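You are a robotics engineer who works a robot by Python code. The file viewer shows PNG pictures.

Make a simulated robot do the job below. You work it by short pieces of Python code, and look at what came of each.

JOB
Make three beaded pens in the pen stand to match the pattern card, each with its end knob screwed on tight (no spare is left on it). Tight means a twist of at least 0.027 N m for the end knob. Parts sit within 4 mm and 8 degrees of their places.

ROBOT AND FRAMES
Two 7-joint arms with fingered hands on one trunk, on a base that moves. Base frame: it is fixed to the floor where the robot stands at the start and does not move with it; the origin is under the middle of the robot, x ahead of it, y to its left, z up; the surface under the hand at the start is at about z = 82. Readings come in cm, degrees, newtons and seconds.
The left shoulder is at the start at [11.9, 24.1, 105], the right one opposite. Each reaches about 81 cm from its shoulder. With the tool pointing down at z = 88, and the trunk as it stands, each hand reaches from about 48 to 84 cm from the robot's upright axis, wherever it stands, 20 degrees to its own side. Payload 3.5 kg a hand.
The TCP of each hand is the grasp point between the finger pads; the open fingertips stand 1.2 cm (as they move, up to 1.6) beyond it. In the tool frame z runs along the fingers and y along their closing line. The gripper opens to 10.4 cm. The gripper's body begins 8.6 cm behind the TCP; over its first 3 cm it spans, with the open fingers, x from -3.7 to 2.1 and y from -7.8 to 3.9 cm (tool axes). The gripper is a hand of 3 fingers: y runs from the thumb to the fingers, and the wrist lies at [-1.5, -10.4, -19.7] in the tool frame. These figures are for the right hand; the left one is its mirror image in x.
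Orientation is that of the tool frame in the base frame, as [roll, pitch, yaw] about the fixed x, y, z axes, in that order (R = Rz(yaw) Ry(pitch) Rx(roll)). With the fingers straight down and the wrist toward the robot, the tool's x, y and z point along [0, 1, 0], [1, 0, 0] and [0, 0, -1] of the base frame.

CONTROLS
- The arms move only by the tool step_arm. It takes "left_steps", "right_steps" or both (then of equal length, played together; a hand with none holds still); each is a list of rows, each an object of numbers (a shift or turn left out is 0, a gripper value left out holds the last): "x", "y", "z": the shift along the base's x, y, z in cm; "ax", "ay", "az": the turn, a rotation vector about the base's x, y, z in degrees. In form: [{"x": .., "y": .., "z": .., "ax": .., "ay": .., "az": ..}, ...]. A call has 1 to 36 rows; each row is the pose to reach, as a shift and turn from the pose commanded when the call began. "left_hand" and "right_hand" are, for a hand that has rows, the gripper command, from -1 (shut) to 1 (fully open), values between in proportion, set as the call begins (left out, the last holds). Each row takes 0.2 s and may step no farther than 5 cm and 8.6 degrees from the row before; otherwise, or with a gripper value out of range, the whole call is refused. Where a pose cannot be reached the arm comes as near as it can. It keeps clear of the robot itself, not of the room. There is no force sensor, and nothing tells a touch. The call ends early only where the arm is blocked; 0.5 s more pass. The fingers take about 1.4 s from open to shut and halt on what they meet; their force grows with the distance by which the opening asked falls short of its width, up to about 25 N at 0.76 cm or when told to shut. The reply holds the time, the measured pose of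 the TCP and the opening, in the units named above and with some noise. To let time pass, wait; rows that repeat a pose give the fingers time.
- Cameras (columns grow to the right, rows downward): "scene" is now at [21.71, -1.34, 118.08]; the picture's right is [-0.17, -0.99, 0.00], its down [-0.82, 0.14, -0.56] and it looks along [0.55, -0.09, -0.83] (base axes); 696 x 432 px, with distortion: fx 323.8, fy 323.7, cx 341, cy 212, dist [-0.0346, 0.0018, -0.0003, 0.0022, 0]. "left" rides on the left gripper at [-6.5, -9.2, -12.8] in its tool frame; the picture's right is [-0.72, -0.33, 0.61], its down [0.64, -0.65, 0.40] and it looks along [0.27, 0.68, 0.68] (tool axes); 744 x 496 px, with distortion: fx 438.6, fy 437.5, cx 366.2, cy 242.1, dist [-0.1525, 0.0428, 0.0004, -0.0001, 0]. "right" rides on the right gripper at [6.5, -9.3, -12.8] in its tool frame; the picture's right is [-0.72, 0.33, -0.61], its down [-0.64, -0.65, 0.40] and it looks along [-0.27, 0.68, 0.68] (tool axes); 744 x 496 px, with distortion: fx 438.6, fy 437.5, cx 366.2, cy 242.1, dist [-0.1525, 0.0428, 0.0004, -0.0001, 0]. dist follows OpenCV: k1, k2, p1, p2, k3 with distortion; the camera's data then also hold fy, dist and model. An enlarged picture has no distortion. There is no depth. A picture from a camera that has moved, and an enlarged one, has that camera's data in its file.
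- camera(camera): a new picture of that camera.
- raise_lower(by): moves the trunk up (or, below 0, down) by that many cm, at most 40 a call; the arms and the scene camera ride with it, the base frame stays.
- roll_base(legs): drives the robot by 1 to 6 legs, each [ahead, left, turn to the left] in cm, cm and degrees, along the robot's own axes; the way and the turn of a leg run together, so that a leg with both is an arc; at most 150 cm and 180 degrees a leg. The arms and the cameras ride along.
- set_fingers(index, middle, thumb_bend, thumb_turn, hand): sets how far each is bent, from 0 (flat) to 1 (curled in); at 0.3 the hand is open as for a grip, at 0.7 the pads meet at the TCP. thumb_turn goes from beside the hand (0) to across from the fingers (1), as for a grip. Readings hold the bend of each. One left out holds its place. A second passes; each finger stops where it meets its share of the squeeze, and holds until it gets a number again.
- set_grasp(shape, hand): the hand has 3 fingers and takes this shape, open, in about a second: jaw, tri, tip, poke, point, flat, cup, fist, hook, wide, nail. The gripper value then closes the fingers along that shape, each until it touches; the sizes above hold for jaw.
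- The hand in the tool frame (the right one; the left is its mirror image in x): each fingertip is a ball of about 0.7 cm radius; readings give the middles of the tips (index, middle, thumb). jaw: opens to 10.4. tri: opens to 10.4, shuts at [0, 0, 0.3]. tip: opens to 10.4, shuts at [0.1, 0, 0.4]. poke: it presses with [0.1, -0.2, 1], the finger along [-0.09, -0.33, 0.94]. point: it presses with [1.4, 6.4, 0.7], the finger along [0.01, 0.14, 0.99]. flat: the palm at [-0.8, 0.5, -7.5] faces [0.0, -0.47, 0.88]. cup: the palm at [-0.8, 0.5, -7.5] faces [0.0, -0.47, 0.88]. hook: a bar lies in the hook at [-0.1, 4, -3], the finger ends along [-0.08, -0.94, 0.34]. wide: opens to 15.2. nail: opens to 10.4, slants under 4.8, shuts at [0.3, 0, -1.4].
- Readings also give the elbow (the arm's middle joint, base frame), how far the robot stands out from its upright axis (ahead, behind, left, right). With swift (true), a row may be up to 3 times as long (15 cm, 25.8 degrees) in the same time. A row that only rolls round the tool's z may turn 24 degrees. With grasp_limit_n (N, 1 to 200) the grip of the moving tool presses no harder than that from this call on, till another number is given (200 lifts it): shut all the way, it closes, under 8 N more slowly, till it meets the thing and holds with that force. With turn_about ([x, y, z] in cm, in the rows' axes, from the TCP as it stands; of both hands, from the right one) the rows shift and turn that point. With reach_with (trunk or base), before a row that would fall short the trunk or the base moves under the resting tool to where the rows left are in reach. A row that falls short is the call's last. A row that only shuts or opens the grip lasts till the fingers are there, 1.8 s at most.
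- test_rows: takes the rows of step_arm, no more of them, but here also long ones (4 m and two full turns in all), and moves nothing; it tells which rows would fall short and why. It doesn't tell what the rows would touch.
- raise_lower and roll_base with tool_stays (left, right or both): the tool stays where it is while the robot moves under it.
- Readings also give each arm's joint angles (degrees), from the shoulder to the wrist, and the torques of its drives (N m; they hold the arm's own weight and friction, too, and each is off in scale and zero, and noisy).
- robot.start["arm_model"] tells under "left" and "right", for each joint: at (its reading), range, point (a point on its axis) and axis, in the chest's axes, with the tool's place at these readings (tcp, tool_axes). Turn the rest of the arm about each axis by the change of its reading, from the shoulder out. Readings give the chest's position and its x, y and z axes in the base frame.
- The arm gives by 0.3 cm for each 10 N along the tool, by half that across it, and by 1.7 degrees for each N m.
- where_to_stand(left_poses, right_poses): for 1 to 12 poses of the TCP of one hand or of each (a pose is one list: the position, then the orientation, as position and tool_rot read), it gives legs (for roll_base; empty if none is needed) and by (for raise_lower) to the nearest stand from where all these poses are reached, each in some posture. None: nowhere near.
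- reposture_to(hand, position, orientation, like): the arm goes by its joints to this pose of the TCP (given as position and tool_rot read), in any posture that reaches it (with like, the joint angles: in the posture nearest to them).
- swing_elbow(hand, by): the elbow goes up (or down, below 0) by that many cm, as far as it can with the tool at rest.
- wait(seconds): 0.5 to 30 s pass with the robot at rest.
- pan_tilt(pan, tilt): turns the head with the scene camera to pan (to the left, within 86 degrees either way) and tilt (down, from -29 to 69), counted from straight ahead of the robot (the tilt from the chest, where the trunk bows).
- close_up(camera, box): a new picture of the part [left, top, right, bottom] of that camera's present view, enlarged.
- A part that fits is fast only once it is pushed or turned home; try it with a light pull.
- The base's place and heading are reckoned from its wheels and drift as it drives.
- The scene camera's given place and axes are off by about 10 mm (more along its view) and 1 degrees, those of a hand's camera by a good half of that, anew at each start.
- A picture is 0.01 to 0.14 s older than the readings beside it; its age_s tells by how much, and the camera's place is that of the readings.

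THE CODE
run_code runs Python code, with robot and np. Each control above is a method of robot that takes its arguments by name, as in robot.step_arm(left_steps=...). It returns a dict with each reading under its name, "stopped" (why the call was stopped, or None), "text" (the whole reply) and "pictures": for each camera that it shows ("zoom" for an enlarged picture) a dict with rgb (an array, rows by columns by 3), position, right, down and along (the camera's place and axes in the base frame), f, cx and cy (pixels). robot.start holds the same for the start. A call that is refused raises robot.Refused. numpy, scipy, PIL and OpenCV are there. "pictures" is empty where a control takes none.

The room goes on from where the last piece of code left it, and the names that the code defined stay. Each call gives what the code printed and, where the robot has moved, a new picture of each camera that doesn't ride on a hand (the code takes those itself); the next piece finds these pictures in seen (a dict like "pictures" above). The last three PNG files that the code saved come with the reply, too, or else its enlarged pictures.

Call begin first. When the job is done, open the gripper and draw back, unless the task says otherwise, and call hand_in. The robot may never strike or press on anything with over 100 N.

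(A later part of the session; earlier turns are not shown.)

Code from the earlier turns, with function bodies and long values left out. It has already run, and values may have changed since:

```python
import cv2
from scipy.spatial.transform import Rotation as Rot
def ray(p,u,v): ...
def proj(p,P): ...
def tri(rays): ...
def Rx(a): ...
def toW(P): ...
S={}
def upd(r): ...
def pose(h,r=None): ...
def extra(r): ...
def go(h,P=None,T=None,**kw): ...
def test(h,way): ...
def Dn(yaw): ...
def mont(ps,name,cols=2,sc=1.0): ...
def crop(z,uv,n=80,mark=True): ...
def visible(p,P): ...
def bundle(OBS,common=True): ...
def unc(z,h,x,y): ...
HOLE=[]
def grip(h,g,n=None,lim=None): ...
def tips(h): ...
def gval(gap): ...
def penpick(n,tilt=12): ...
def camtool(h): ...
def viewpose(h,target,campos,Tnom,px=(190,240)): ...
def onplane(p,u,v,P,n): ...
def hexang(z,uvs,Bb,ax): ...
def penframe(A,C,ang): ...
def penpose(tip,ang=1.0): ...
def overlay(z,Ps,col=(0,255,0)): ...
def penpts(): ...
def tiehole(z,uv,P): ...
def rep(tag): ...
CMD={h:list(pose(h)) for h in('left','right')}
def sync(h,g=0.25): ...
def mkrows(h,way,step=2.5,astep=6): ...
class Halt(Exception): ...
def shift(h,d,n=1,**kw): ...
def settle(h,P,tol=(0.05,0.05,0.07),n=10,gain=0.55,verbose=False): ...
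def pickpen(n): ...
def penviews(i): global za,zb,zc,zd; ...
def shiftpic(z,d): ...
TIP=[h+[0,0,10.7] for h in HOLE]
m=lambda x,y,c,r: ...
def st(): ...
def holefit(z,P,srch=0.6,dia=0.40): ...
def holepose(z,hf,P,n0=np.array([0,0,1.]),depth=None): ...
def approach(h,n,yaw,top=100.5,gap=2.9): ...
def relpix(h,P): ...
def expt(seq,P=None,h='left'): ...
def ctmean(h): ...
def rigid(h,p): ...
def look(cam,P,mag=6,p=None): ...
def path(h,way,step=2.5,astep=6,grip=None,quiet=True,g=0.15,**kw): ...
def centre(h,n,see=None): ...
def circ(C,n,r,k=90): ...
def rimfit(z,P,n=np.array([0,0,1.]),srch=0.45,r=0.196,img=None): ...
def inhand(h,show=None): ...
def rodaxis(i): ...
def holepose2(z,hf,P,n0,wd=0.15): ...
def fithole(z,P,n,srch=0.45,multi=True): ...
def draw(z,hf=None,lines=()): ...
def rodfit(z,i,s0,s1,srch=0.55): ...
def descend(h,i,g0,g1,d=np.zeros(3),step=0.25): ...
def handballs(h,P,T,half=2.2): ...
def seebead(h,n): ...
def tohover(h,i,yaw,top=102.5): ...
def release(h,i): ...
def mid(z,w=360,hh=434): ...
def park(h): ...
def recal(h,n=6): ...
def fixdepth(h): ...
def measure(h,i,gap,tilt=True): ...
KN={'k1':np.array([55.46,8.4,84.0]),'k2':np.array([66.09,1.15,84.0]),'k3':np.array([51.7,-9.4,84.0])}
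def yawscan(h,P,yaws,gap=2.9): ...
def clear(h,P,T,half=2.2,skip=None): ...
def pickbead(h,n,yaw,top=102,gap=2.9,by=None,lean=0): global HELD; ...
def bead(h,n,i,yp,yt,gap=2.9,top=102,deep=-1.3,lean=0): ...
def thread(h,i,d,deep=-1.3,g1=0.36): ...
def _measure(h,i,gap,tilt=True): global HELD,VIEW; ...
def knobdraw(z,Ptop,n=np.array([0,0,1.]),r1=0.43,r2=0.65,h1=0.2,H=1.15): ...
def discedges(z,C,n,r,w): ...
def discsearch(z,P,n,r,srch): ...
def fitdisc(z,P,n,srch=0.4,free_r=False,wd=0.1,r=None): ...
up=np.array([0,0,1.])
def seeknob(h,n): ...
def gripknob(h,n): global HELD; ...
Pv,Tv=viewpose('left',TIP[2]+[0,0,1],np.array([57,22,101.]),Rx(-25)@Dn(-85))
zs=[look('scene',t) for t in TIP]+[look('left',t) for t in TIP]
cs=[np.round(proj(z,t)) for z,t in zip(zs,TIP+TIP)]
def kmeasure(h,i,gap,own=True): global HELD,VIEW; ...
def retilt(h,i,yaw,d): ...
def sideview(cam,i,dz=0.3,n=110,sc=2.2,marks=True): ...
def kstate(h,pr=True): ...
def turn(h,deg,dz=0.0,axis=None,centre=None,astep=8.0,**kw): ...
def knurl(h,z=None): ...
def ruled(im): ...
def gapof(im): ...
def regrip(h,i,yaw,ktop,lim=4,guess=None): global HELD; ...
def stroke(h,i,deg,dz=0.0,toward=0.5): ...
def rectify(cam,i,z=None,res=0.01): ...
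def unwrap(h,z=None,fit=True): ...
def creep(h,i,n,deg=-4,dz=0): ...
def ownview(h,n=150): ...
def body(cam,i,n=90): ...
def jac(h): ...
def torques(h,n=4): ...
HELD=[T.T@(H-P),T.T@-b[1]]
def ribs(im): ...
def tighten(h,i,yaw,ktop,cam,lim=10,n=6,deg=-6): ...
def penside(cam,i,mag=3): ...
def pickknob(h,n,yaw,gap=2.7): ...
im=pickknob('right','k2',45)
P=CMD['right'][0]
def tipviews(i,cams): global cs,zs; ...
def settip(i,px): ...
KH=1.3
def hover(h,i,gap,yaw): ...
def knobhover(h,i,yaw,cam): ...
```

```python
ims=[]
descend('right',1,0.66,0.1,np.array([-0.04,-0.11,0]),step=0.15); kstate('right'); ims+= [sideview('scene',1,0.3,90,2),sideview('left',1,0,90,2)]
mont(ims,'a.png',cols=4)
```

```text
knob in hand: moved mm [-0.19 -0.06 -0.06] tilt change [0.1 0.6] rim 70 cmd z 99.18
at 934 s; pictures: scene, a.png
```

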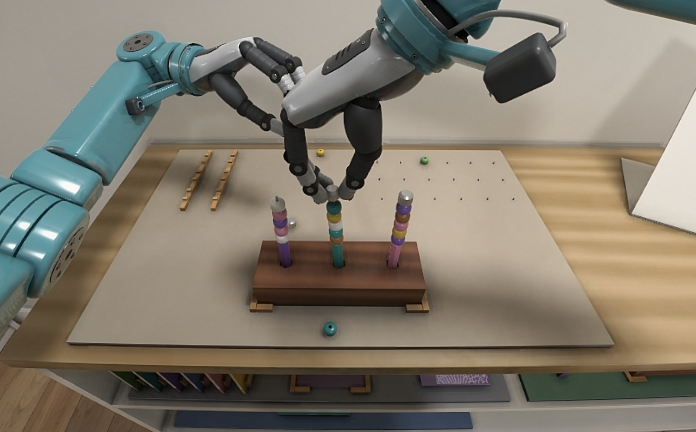

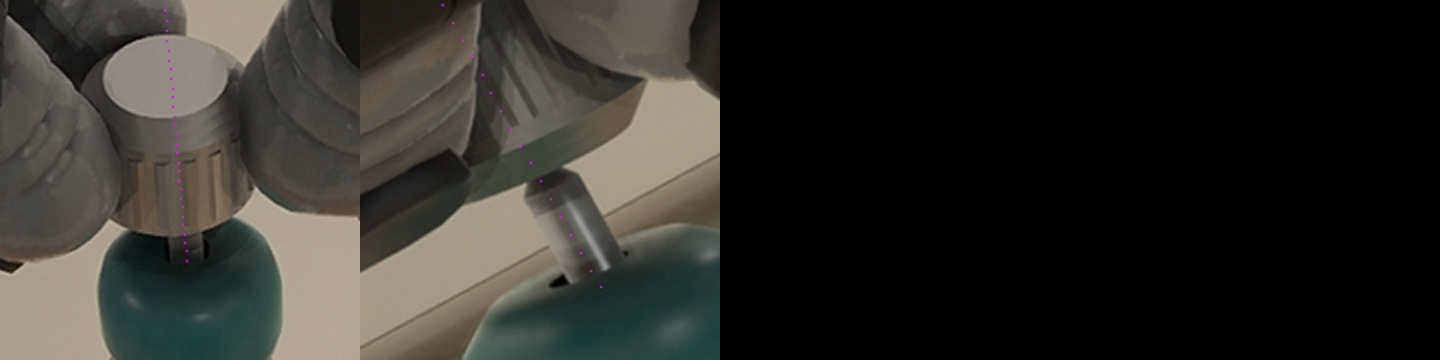

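```python
def startknob(h,i,cam,gap,deg):
    ims=[]
    for k in range(3):
        descend(h,i,(gap+0.31)/3,0); ims.append(ruled(rectify(cam,i)))
    kstate(h)
    print(turn(h,deg,-0.02)); ims.append(ruled(rectify(cam,i)))
    descend(h,i,0,0.3); ims.append(ruled(rectify(cam,i)))
    mont(ims,'a.png',cols=5,sc=1.1)
startknob('right',1,'left',0.06,-105)
```

```text
knob in hand: moved mm [-0.22 -0.04 -0.08] tilt change [ 0.6 -1. ] rim 82 cmd z 98.81
-24.936869358115345
at 939 s; pictures: scene, a.png
```

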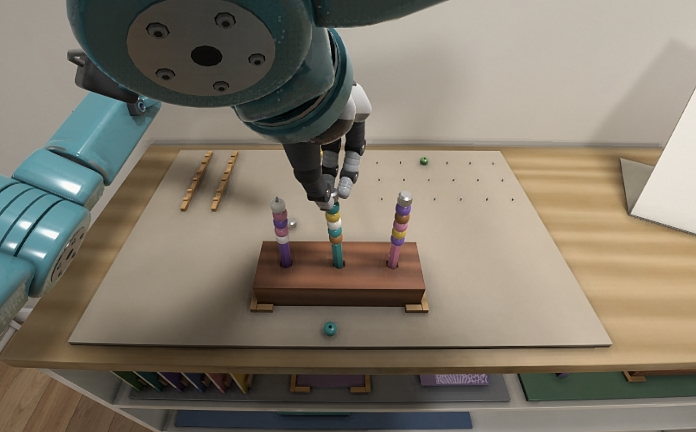

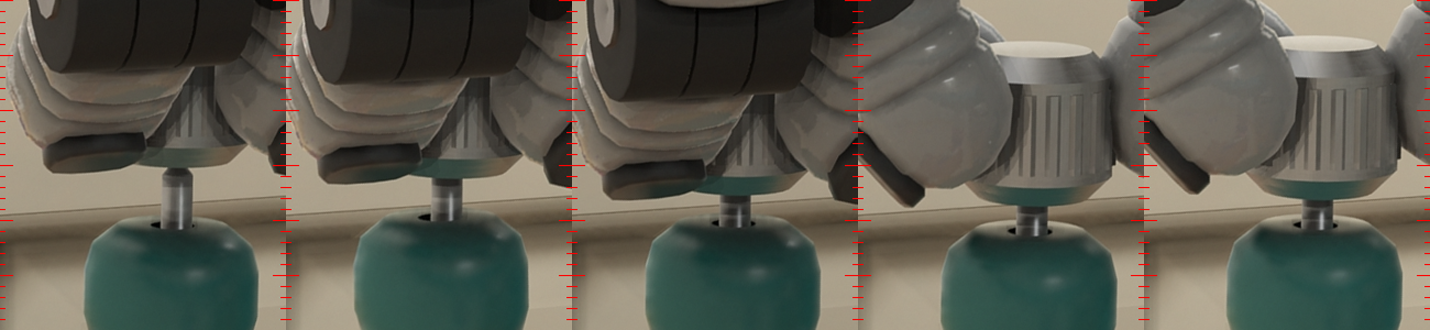

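```python
r0=ruled(rectify('left',1)); descend('right',1,0,0.2); r1=ruled(rectify('left',1)); mont([r0,r1],'a.png',sc=1.1)
```

```text
at 940 s; pictures: scene, a.png
```

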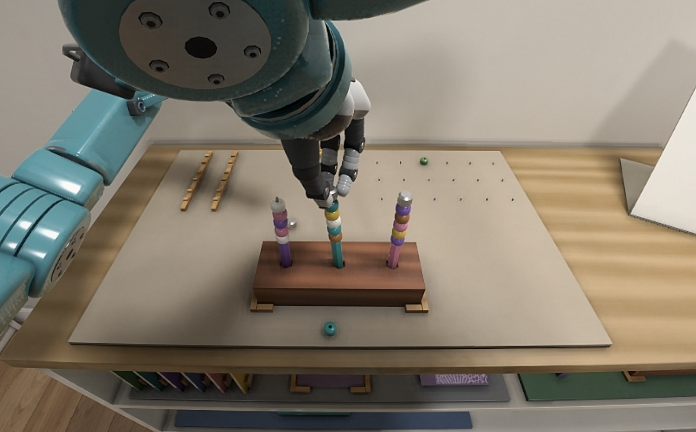

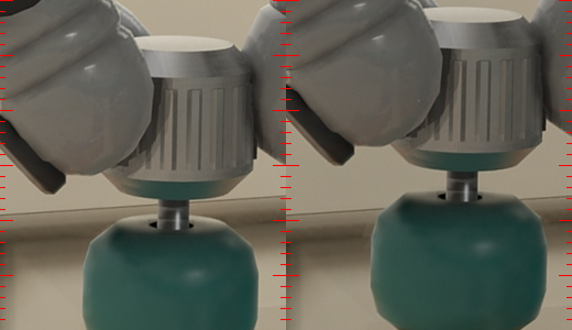

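```python
descend('right',1,0.28,0)
ktop=98.83; ims=[]
for k in range(8):
    z=regrip('right',1,120,ktop); stroke('right',1,-145); ims.append(rectify('left',1)[120:260,50:210]); ktop-=0.026
mont(ims,'a.png',cols=8,sc=1.2)
```

```text
lean [0.25 0.77] held [-0.07  0.1  -0.18] gap 0.26
 lean [-0.04  0.76] held [ 0.02  0.11 -0.18] gap 0.4
 lean [0.1  0.78] held [-0.11 -0.13 -0.18] gap 0.35
 lean [0.09 0.56] held [-0.02  0.1  -0.18] gap 0.85
 lean [0.16 0.51] held [ 0.08  0.34 -0.18] gap 0.5
 lean [-0.06  0.52] held [-0.22  0.15 -0.18] gap 0.58
 lean [0.01 0.51] held [-0.08  0.08 -0.18] gap 0.15
 lean [0.01 0.53] held [-0.05  0.11 -0.18] gap 0.33
at 1046 s; pictures: scene, a.png
```

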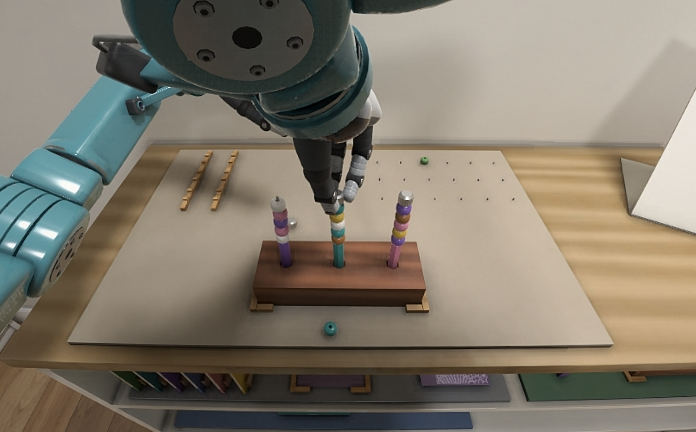

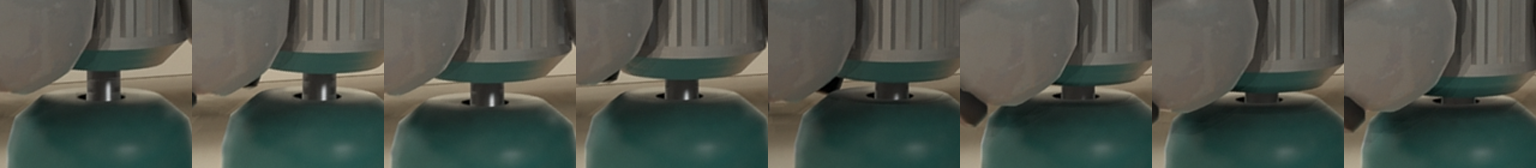

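```python
ktop=98.66; ims=[]
for k in range(3):
    z=regrip('right',1,120,ktop); stroke('right',1,-145); ims.append(np.vstack([rectify('left',1,res=0.005)[300:500,110:410],body('left',1)[100:250]])); ktop-=0.022
mont(ims,'a.png',cols=8,sc=1.2)
```

```text
lean [0.05 0.32] held [ 0.04  0.25 -0.18] gap 0.63
 lean [-0.05  0.35] held [-0.01  0.33 -0.18] gap 0.59
 lean [-0.09  0.28] held [-0.06  0.36 -0.18] gap 0.46
at 1085 s; pictures: scene
```

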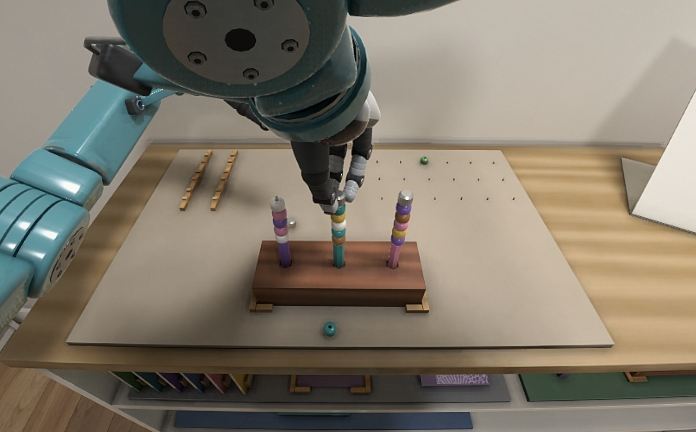

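```python
mont(ims,'b.png',cols=3,sc=1.2)
```

```text
at 1085 s; pictures: b.png
```

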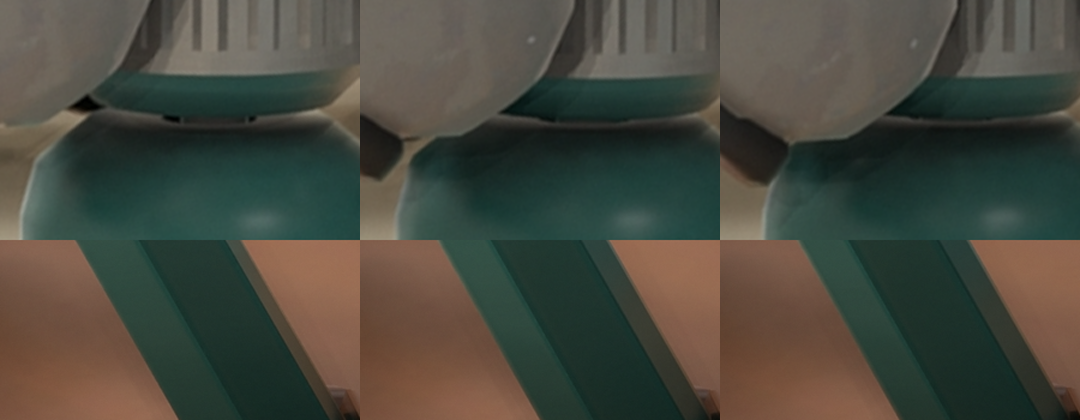

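```python
tighten('right',1,12,98.6,'left',lim=10,n=6,deg=-6.5)
```

```text
lean [0.1  0.05] held [-0.02  0.36 -0.18] gap 0.59
[[0.96, 1.04, 0.4], [-0.84, 0.92, 0.43], [-0.11, -1.02, 0.34]] 0.43
at 1094 s; pictures: scene, a.png
```

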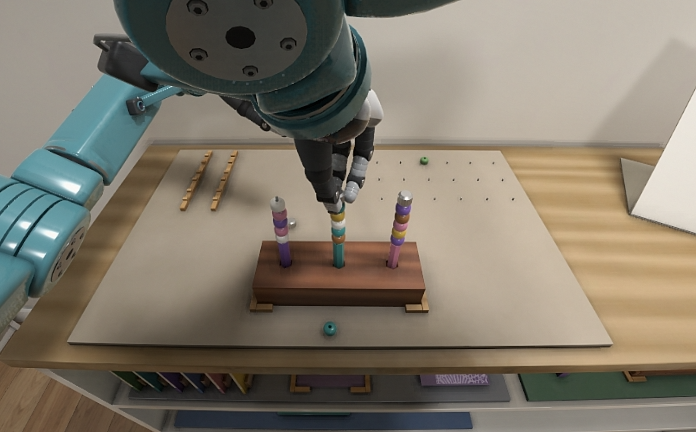

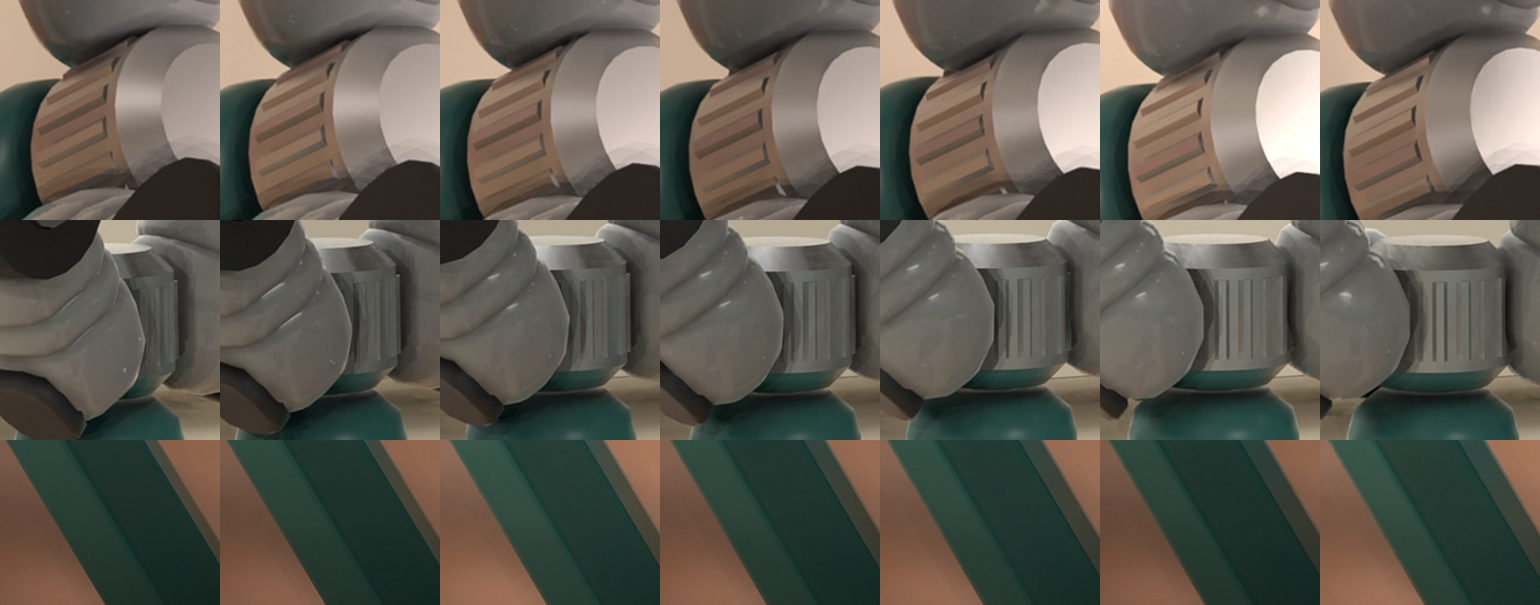

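```python
tighten('right',1,2,98.6,'left',lim=12,n=4,deg=-6.5)
shift('right',[0,0,-0.15]); grip('right',gval(2.9),lim=200); upd(robot.wait(seconds=0.5)); shift('right',[0,0,5],4)
path('right',[([50,-14,104],Dn(40))])
mont([penside('left',2,2),penside('left',1,2),ruled(rectify('left',1))],'b.png',cols=3)
```

```text
lean [0.1  0.18] held [-0.09  0.26 -0.18] gap 0.35
[[0.88, 0.82, 0.35], [-0.92, 0.86, 0.42], [-0.13, -1.01, 0.22]] 0.44
at 1108 s; pictures: scene, a.png, b.png
```

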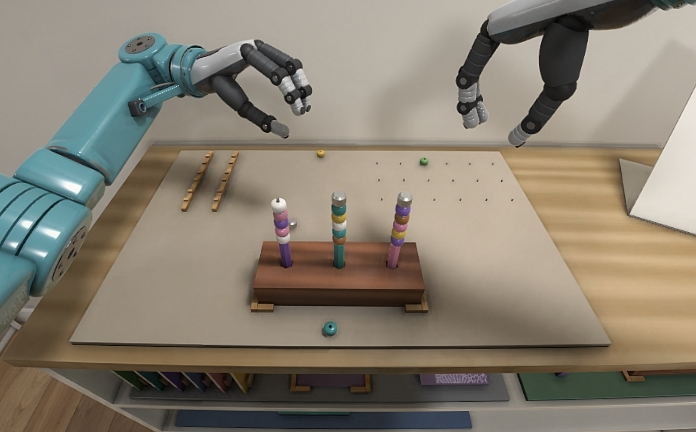

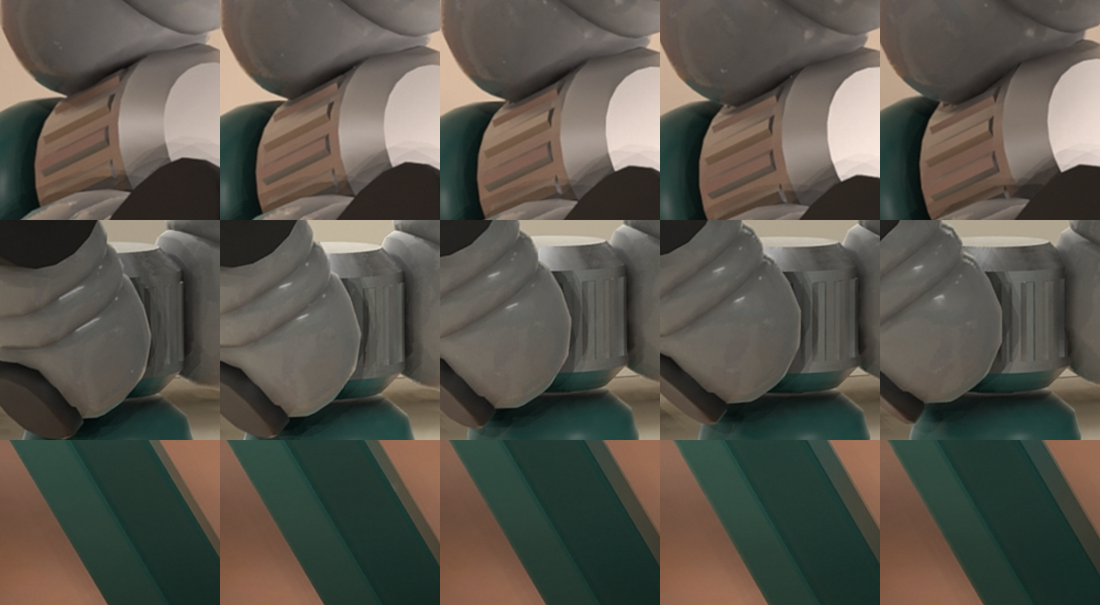

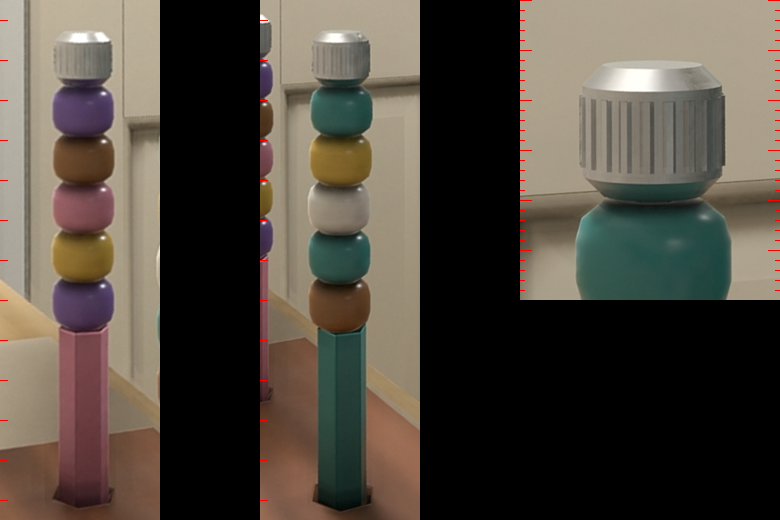

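```python
go('right',[52,-22,104],Dn(50))
P=CMD['left'][0]; path('left',[(P+[0,5,4],None),([56,12,104],Dn(-72))],astep=7); recal('left',4)
print(toW(S['left_elbow']),yawscan('left',KN['k1'],range(-55,-100,-10),2.7))
im=pickknob('left','k1',-75); fixdepth('left'); print(toW(S['left_elbow']))
P=CMD['left'][0]; path('left',[([P[0],P[1],103],None),([48,11,104.5],Dn(-65))],step=2.2)
Pr,Tr=viewpose('right',TIP[0]+[0,0,0],np.array([57,-19,100.5]),Rx(25)@Dn(85)); print(Pr,Pr+Tr@[-1.5,-10.4,-19.7],clear('right',Pr,Tr),test('right',[(Pr,Tr)]).split('\n')[0])
mont([mid(im,400,400)],'a.png',cols=1)
```

```text
left cmd offset [ 0.05  0.09 -0.04  0.21 -0.15  0.24] [ -7.11  -9.63 -13.02] 88
[ 38.    38.52 107.49] -55:1.7pen0 -65:3.5pen0 -75:4.0fence -85:4.4stand -95:3.7stand
k1 clearance (3.94, 'fence')
 seen off mm [1.  0.4]
 left over mm [ 0.1 -0.1]
 held [ 0.03 -0.11  0.06] tilt [2.3 0.8] rim 85 gap 0.5 [[-0.9, 0.63, 0.36], [0.9, 0.81, 0.46], [-0.01, -1.37, 0.33]]
[36.6  38.61 97.93]
[57.55 -1.27 98.6 ] [ 67.04 -21.25 101.69] (6.58, 'wall') every row is in reach
at 1127 s; pictures: scene, a.png
```

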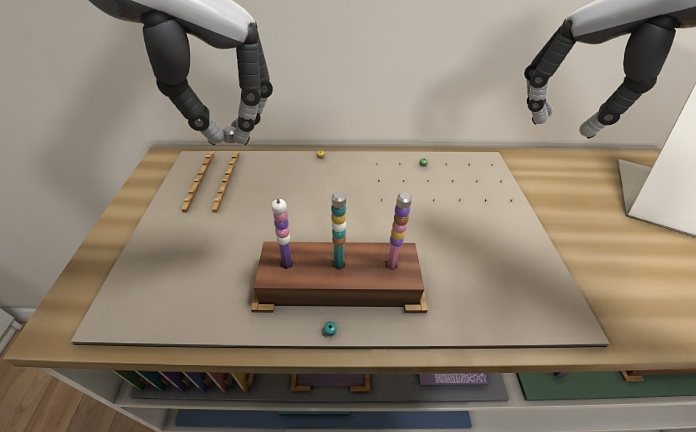

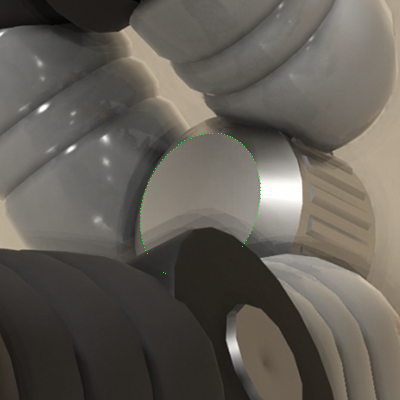

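```python
path('right',[(Pr+[0,-4,4],Tr),(Pr+[0,-1.5,0],Tr)],step=2); upd(robot.wait(seconds=0.5)); print(toW(S['right_elbow']))
for seq in((-65,-30,0,30),(-65,-100,-125)):
    print(test('left',[(TIP[0]+[0,0,1],Dn(y)) for y in seq]).split('\n')[0][:150])
mont(tipviews(0,('scene','right')),'a.png',cols=2)
```

```text
[ 40.06 -29.65  98.04]
every row is in reach
every row is in reach
at 1131 s; pictures: scene, a.png
```

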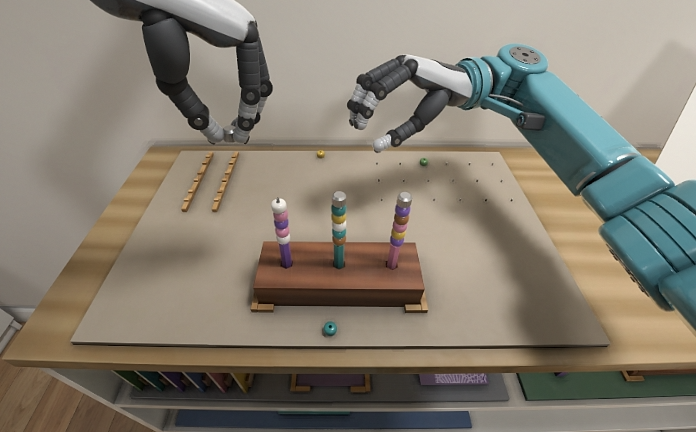

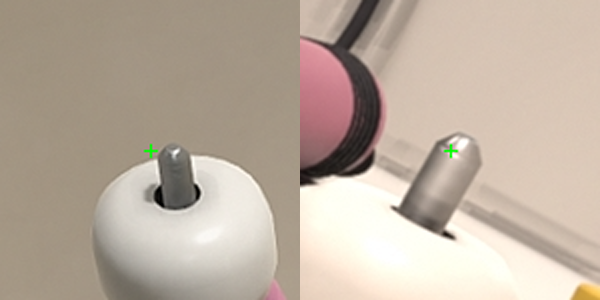

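```python
settip(0,[(173,148),(165,135)])
d=knobhover('left',0,-65,'right')
```

```text
[45.89  7.19 97.87] [ 0.43 -0.25 10.93] [0.07 0.07]
 gap 1.50 off mm [-0.36 -0.29] tilt [0.6 0.5] [1.  0.8] rim 81 111 q 1.17 1.29 moved 0.36 mm 0.8 deg
 gap 0.60 off mm [ 0.18 -0.68] tilt [2.3 0.8] [3. 1.] rim 79 113 q 0.00 1.03 moved 0.15 mm 1.8 deg
at 1134 s; pictures: scene, a.png
```

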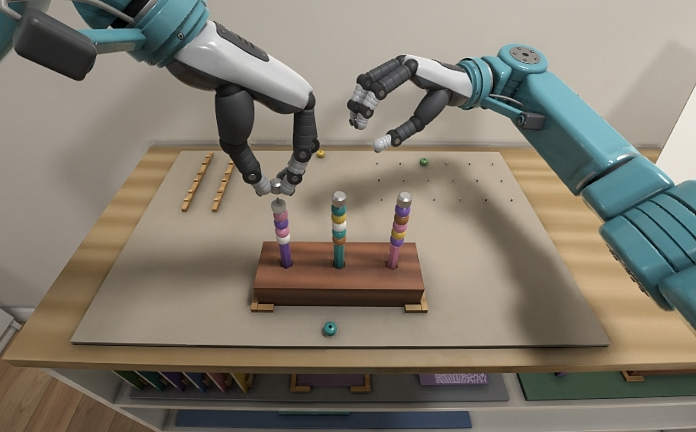

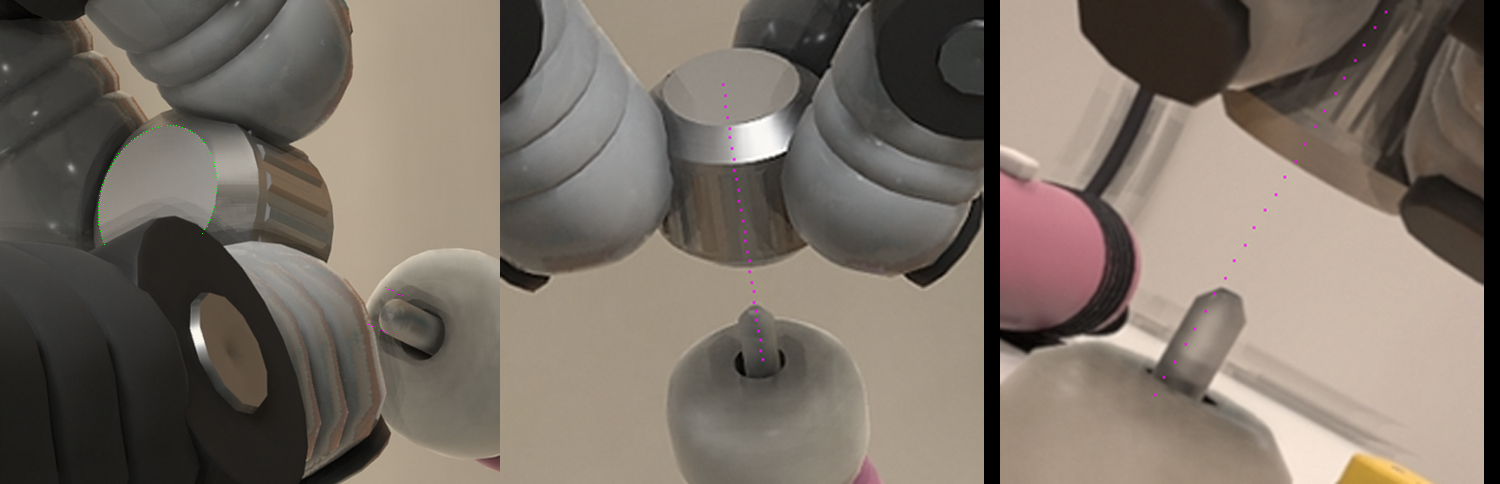

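```python
retilt('left',0,-65,np.array([0.03,-0.02,0]))
descend('left',0,0.77,0.12,step=0.15); kstate('left')
mont([sideview('scene',0,0.3,90,2),sideview('right',0,0,90,2)],'a.png',cols=2)
```

```text
knob in hand: moved mm [-0.01  0.02 -0.01] tilt change [-0.  -0.1] rim 79 cmd z 99.17
at 1136 s; pictures: scene, a.png
```

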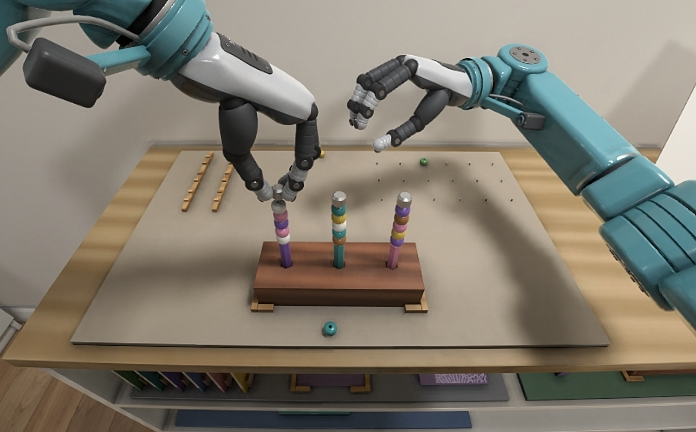

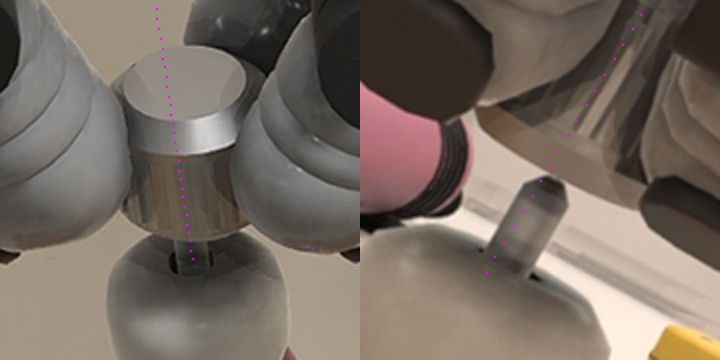

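```python
shift('left',[-0.05,0.095,0]); 
mont([sideview('scene',0,0.3,90,2),sideview('right',0,0,90,2)],'a.png',cols=2)
```

```text
at 1137 s; pictures: scene, a.png
```

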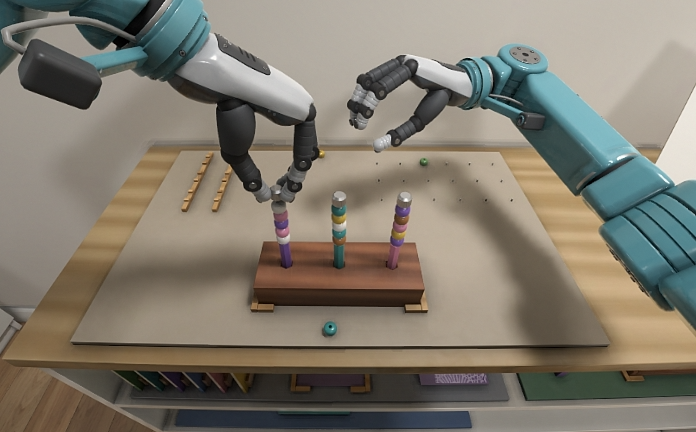

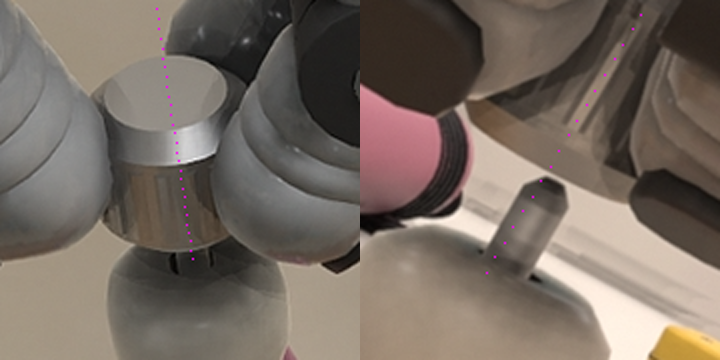

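```python
h,i,cam='left',0,'right'; ims=[]
for k in range(3):
    descend(h,i,0.125,0,np.array([-0.01,0.015,0]) if k<2 else np.zeros(3)); ims.append(ruled(rectify(cam,i)))
kstate(h)
print(turn(h,50,0.0)); ims.append(ruled(rectify(cam,i)))
print(turn(h,-108,-0.02),S['left_joint angles'],toW(S['left_elbow'])); ims.append(ruled(rectify(cam,i)))
descend(h,i,0,0.42); ims.append(ruled(rectify(cam,i)))
mont(ims,'a.png',cols=6,sc=1)
```

```text
knob in hand: moved mm [-0.03  0.03 -0.01] tilt change [0.6 0.2] rim 75 cmd z 98.80
-14.990467059257645
-123.02847913332012 [98.9, 24.3, -55.4, 91.1, 116.1, -101.1, -46.8] [ 39.67  34.33 104.11]
at 1144 s; pictures: scene, a.png
```

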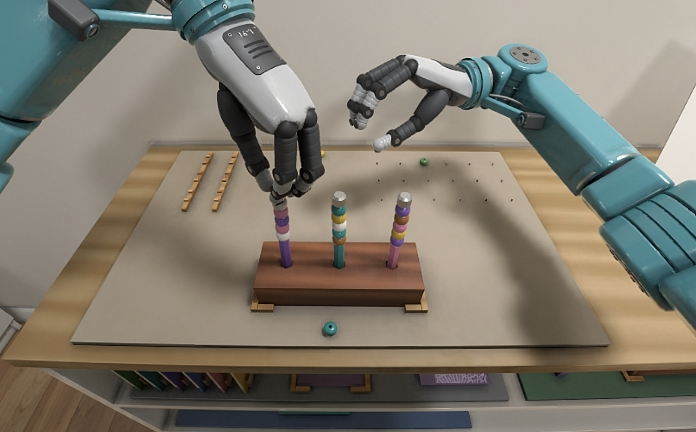

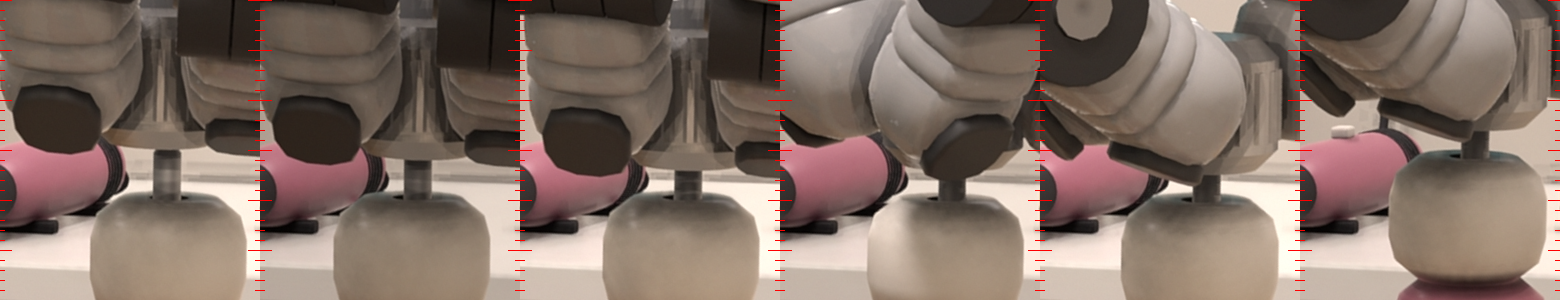

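```python
descend('left',0,0.41,0)
print(min(clear('left',HOLE[0]+[0,-0.5,11.6],Dn(y),2.3,skip=0) for y in range(-125,30,10)))
ktop=98.83; ims=[]
for k in range(8):
    z=regrip('left',0,22,ktop)
    if k==0: print(S['left_joint angles'],toW(S['left_elbow']))
    ims.append(rectify('right',0)[120:260,50:210]); stroke('left',0,-145); ktop-=0.023
mont(ims,'b.png',cols=8,sc=1.2)
```

```text
(0.9, 'pen1')
 lean [ 0.32 -0.15] held [-0.23  0.12 -0.18] gap 0.02
[133.9, 21.6, -90.9, 121.4, 85.4, -103.2, 118.1] [ 37.05  32.35 119.61]
 (no fit when closed)
 lean [ 0.23 -0.17] held [ 0.    0.08 -0.18] gap 0.37
 lean [ 0.23 -0.22] held [ 0.02 -0.13 -0.18] gap 0.6
 (no fit when closed)
 lean [ 0.04 -0.38] held [ 0.    0.08 -0.18] gap 0.4
 lean [ 0.13 -0.07] held [-0.02  0.13 -0.18] gap 0.46
 lean [ 0.12 -0.18] held [-0.06  0.09 -0.18] gap 0.25
 (no fit when closed)
 lean [ 0.07 -0.15] held [-0.    0.08 -0.18] gap 0.7
 (no fit when closed)
 lean [ 0.13 -0.04] held [-0.    0.08 -0.18] gap 0.57
at 1250 s; pictures: scene, b.png
```

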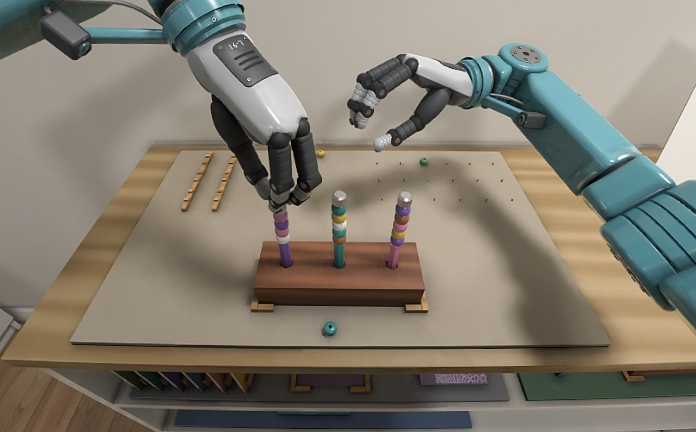

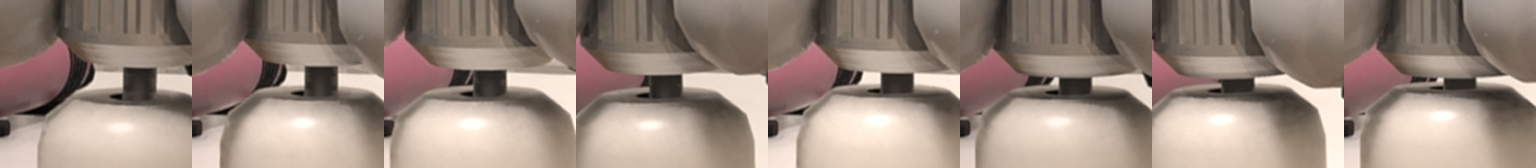

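```python
ktop=98.65; ims=[]
for k in range(4):
    z=regrip('left',0,22,ktop); a=rectify('right',0,res=0.005)[300:500,110:410]; stroke('left',0,-145); ims.append(np.vstack([a,body('right',0)[100:250]])); ktop=max(ktop-0.022,98.6)
mont(ims,'a.png',cols=4,sc=1.1)
```

```text
(no fit when closed)
 lean [ 0.13 -0.25] held [ 0.    0.08 -0.18] gap 0.32
 (no fit when closed)
 lean [ 0.16 -0.34] held [-0.    0.08 -0.18] gap 0.25
 (no fit when closed)
 lean [ 0.11 -0.22] held [ 0.    0.08 -0.18] gap 0.52
 lean [ 0.43 -0.44] held [-0.15 -0.15 -0.18] gap 0.37
at 1305 s; pictures: scene, a.png
```

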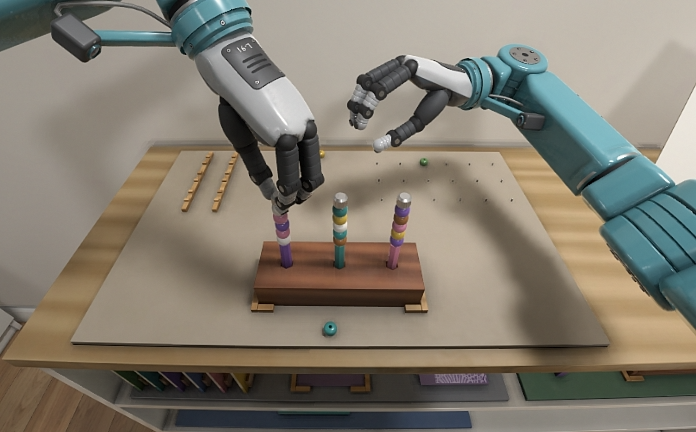

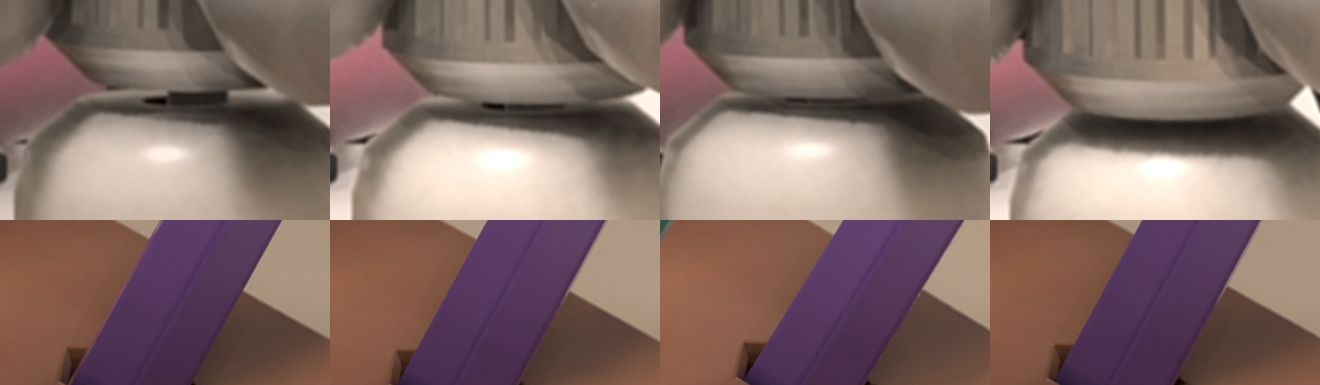

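```python
tighten('left',0,30,98.6,'right',lim=10,n=6,deg=-6.5)
```

```text
(no fit when closed)
 lean [ 0.02 -0.18] held [ 0.    0.08 -0.18] gap 0.62
[[-0.92, 0.54, 0.49], [0.99, 0.82, 0.34], [-0.03, -1.19, 0.33]] 0.54
at 1318 s; pictures: scene, a.png
```

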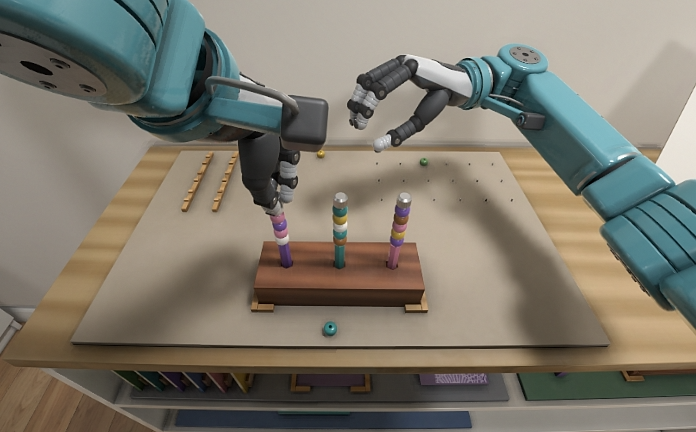

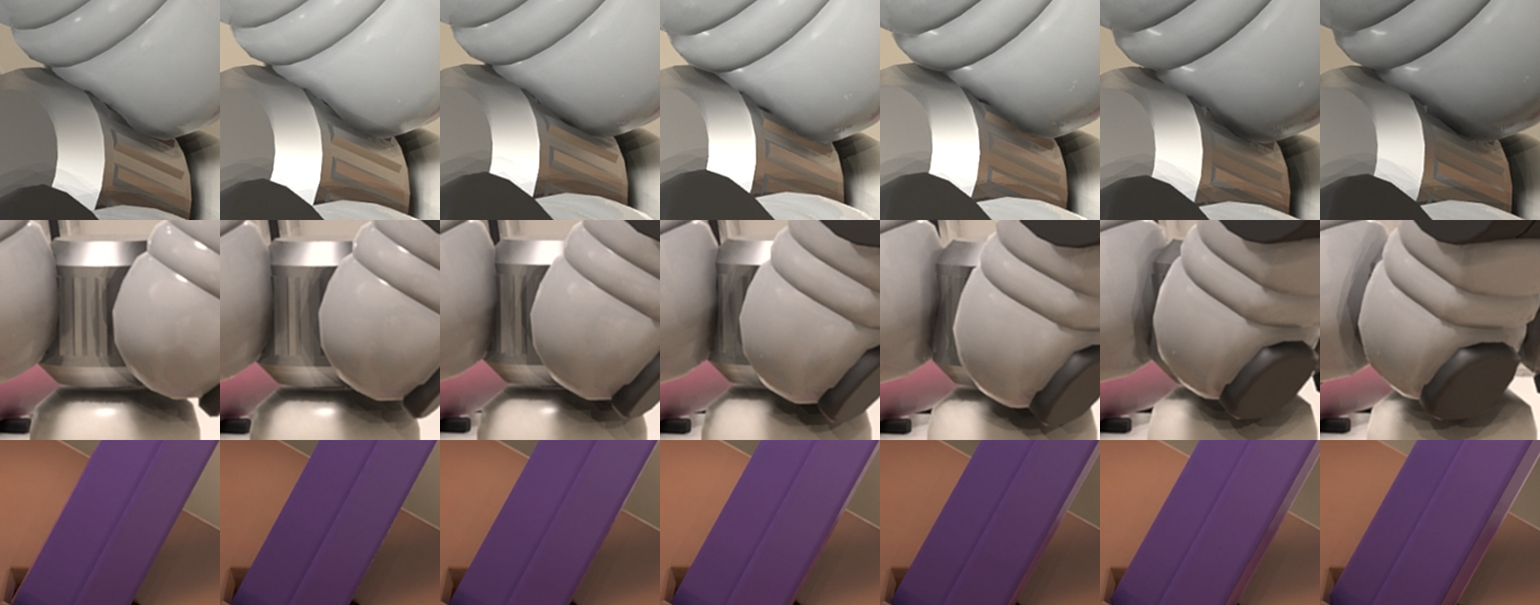

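```python
tighten('left',0,35,98.6,'right',lim=12,n=5,deg=-6.5)
```

```text
(no fit when closed)
 lean [0.06 0.14] held [-0.    0.08 -0.18] gap 0.56
[[-0.91, 0.69, 0.35], [0.75, 0.91, 0.34], [-0.16, -1.19, 0.26]] 0.52
at 1328 s; pictures: scene, a.png
```

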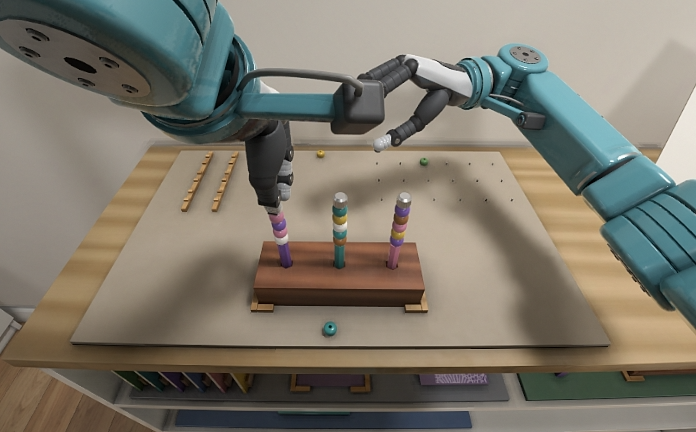

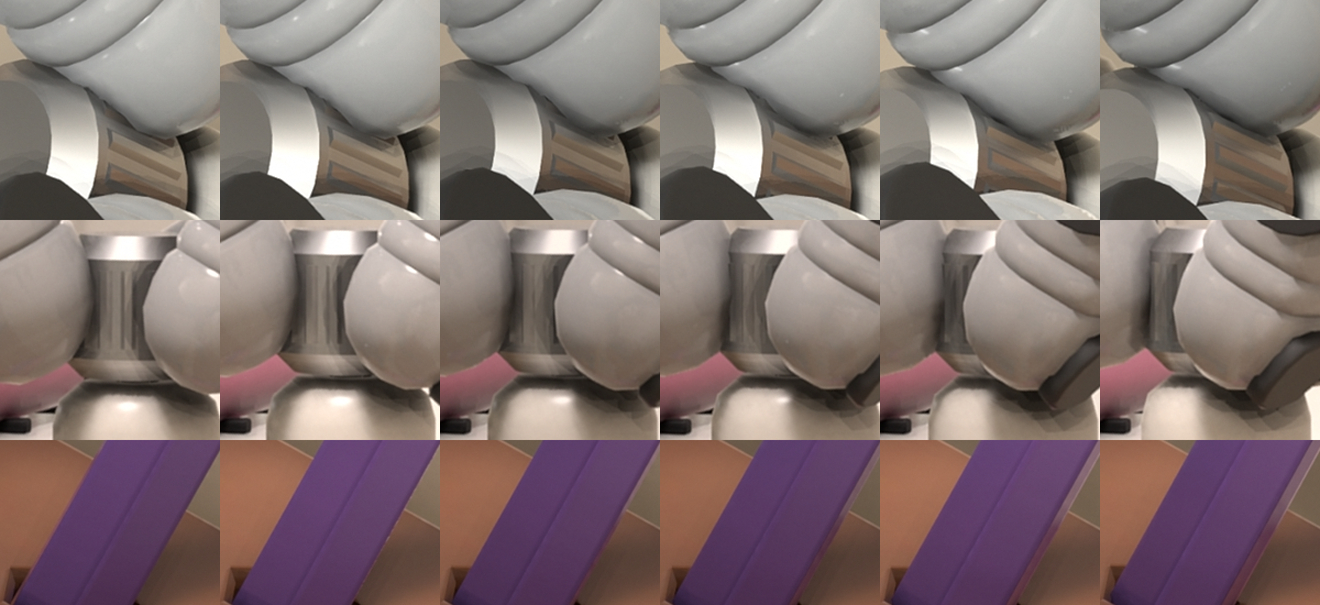

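```python
h='left'; J=jac(h); t0=torques(h); z0=CMD[h][0][2]; sv=[ruled(rectify('right',0))]
for k in range(5):
    shift(h,[0,0,-0.13]); t=torques(h,2); F=-np.linalg.lstsq(J[:6],(t-t0)[:6],rcond=None)[0]
    print('cmd down %.1f mm, F'%((z0-CMD[h][0][2])*10),np.round(F,1),'read z',round(pose(h)[0][2]-z0,2)); sv.append(ruled(rectify('right',0)))
    if F[2]>6: break
shift(h,[0,0,z0-0.2-CMD[h][0][2]],2)
grip('left',gval(2.9),lim=200); upd(robot.wait(seconds=0.5)); shift('left',[0,0,5],4)
path('left',[([51,20,104],Dn(-30))])
mont(sv,'a.png',cols=6,sc=0.8)
mont([penside('right',0,2),penside('right',1,2),ruled(rectify('right',0))],'b.png',cols=3)
```

```text
cmd down 1.3 mm, F [-0.3 -0.2  1.5] read z 0.04
cmd down 2.6 mm, F [-0.5 -0.4  2.4] read z 0.01
cmd down 3.9 mm, F [-0.3 -0.1  3.4] read z -0.28
cmd down 5.2 mm, F [ 0.3 -0.7  2.9] read z -0.29
cmd down 6.5 mm, F [-0.5 -0.6  4.2] read z -0.5
at 1344 s; pictures: scene, a.png, b.png
```

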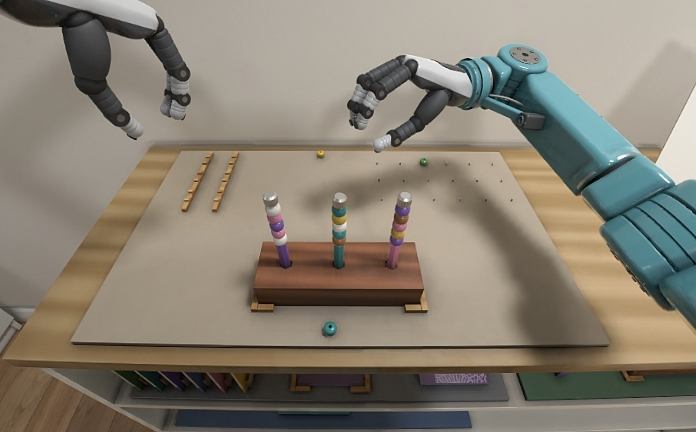

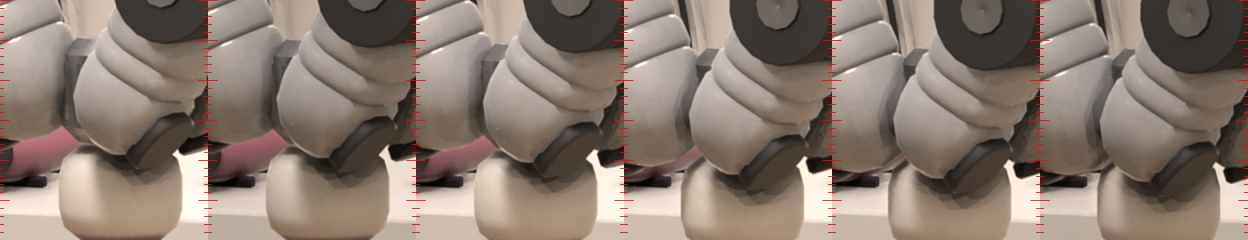

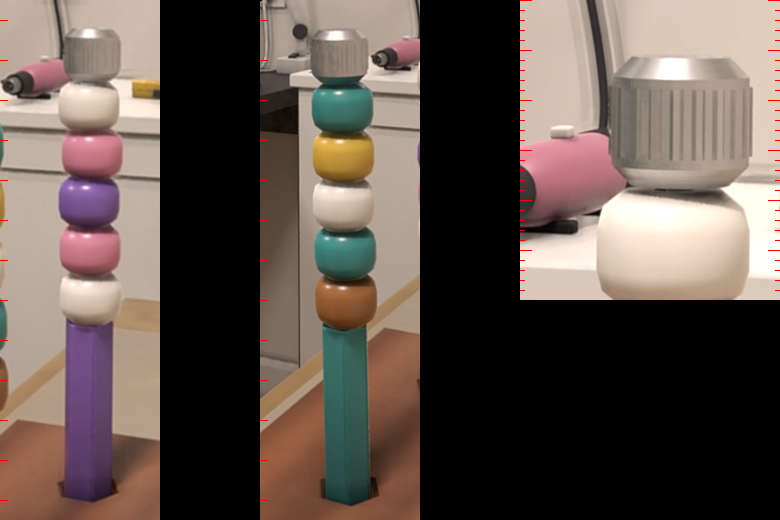

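```python
print(test('left',[(HOLE[1]+[0,0,17],Dn(15)),(HOLE[1]+[0,0,11.5],Dn(15)),(HOLE[1]+[0,0,11.5],Dn(-25))]).split('\n')[0], min(clear('left',HOLE[1]+[0,0,11.4],Dn(y),2.3,skip=1) for y in range(-25,20,10)))
path('left',[(HOLE[1]+[0,0,17],Dn(15))],grip=gval(2.9))
c=HOLE[1]+[0,0,11.68]; z=look('left',c); b=fitdisc(z,c,up,0.9,wd=0.05); print(b and (b[0],b[2]))
z2=look('right',c)
go('left',HOLE[1]+[0,0,11.6],step=0.9)
HELD=[np.array([0,0.08,-0.18]),up.copy()]
tighten('left',1,15,98.6,'right',lim=14,n=4,deg=-6)
```

```text
every row is in reach (2.96, 'pen2')
(array([45.47,  0.97, 98.53]), 120)
 (no fit when closed)
 lean [-0.27 -0.01] held [ 0.    0.08 -0.18] gap 0.59
[[-0.78, 0.64, 0.33], [0.95, 0.77, 0.5], [-0.15, -1.2, 0.35]] 0.49
at 1354 s; pictures: scene, a.png
```

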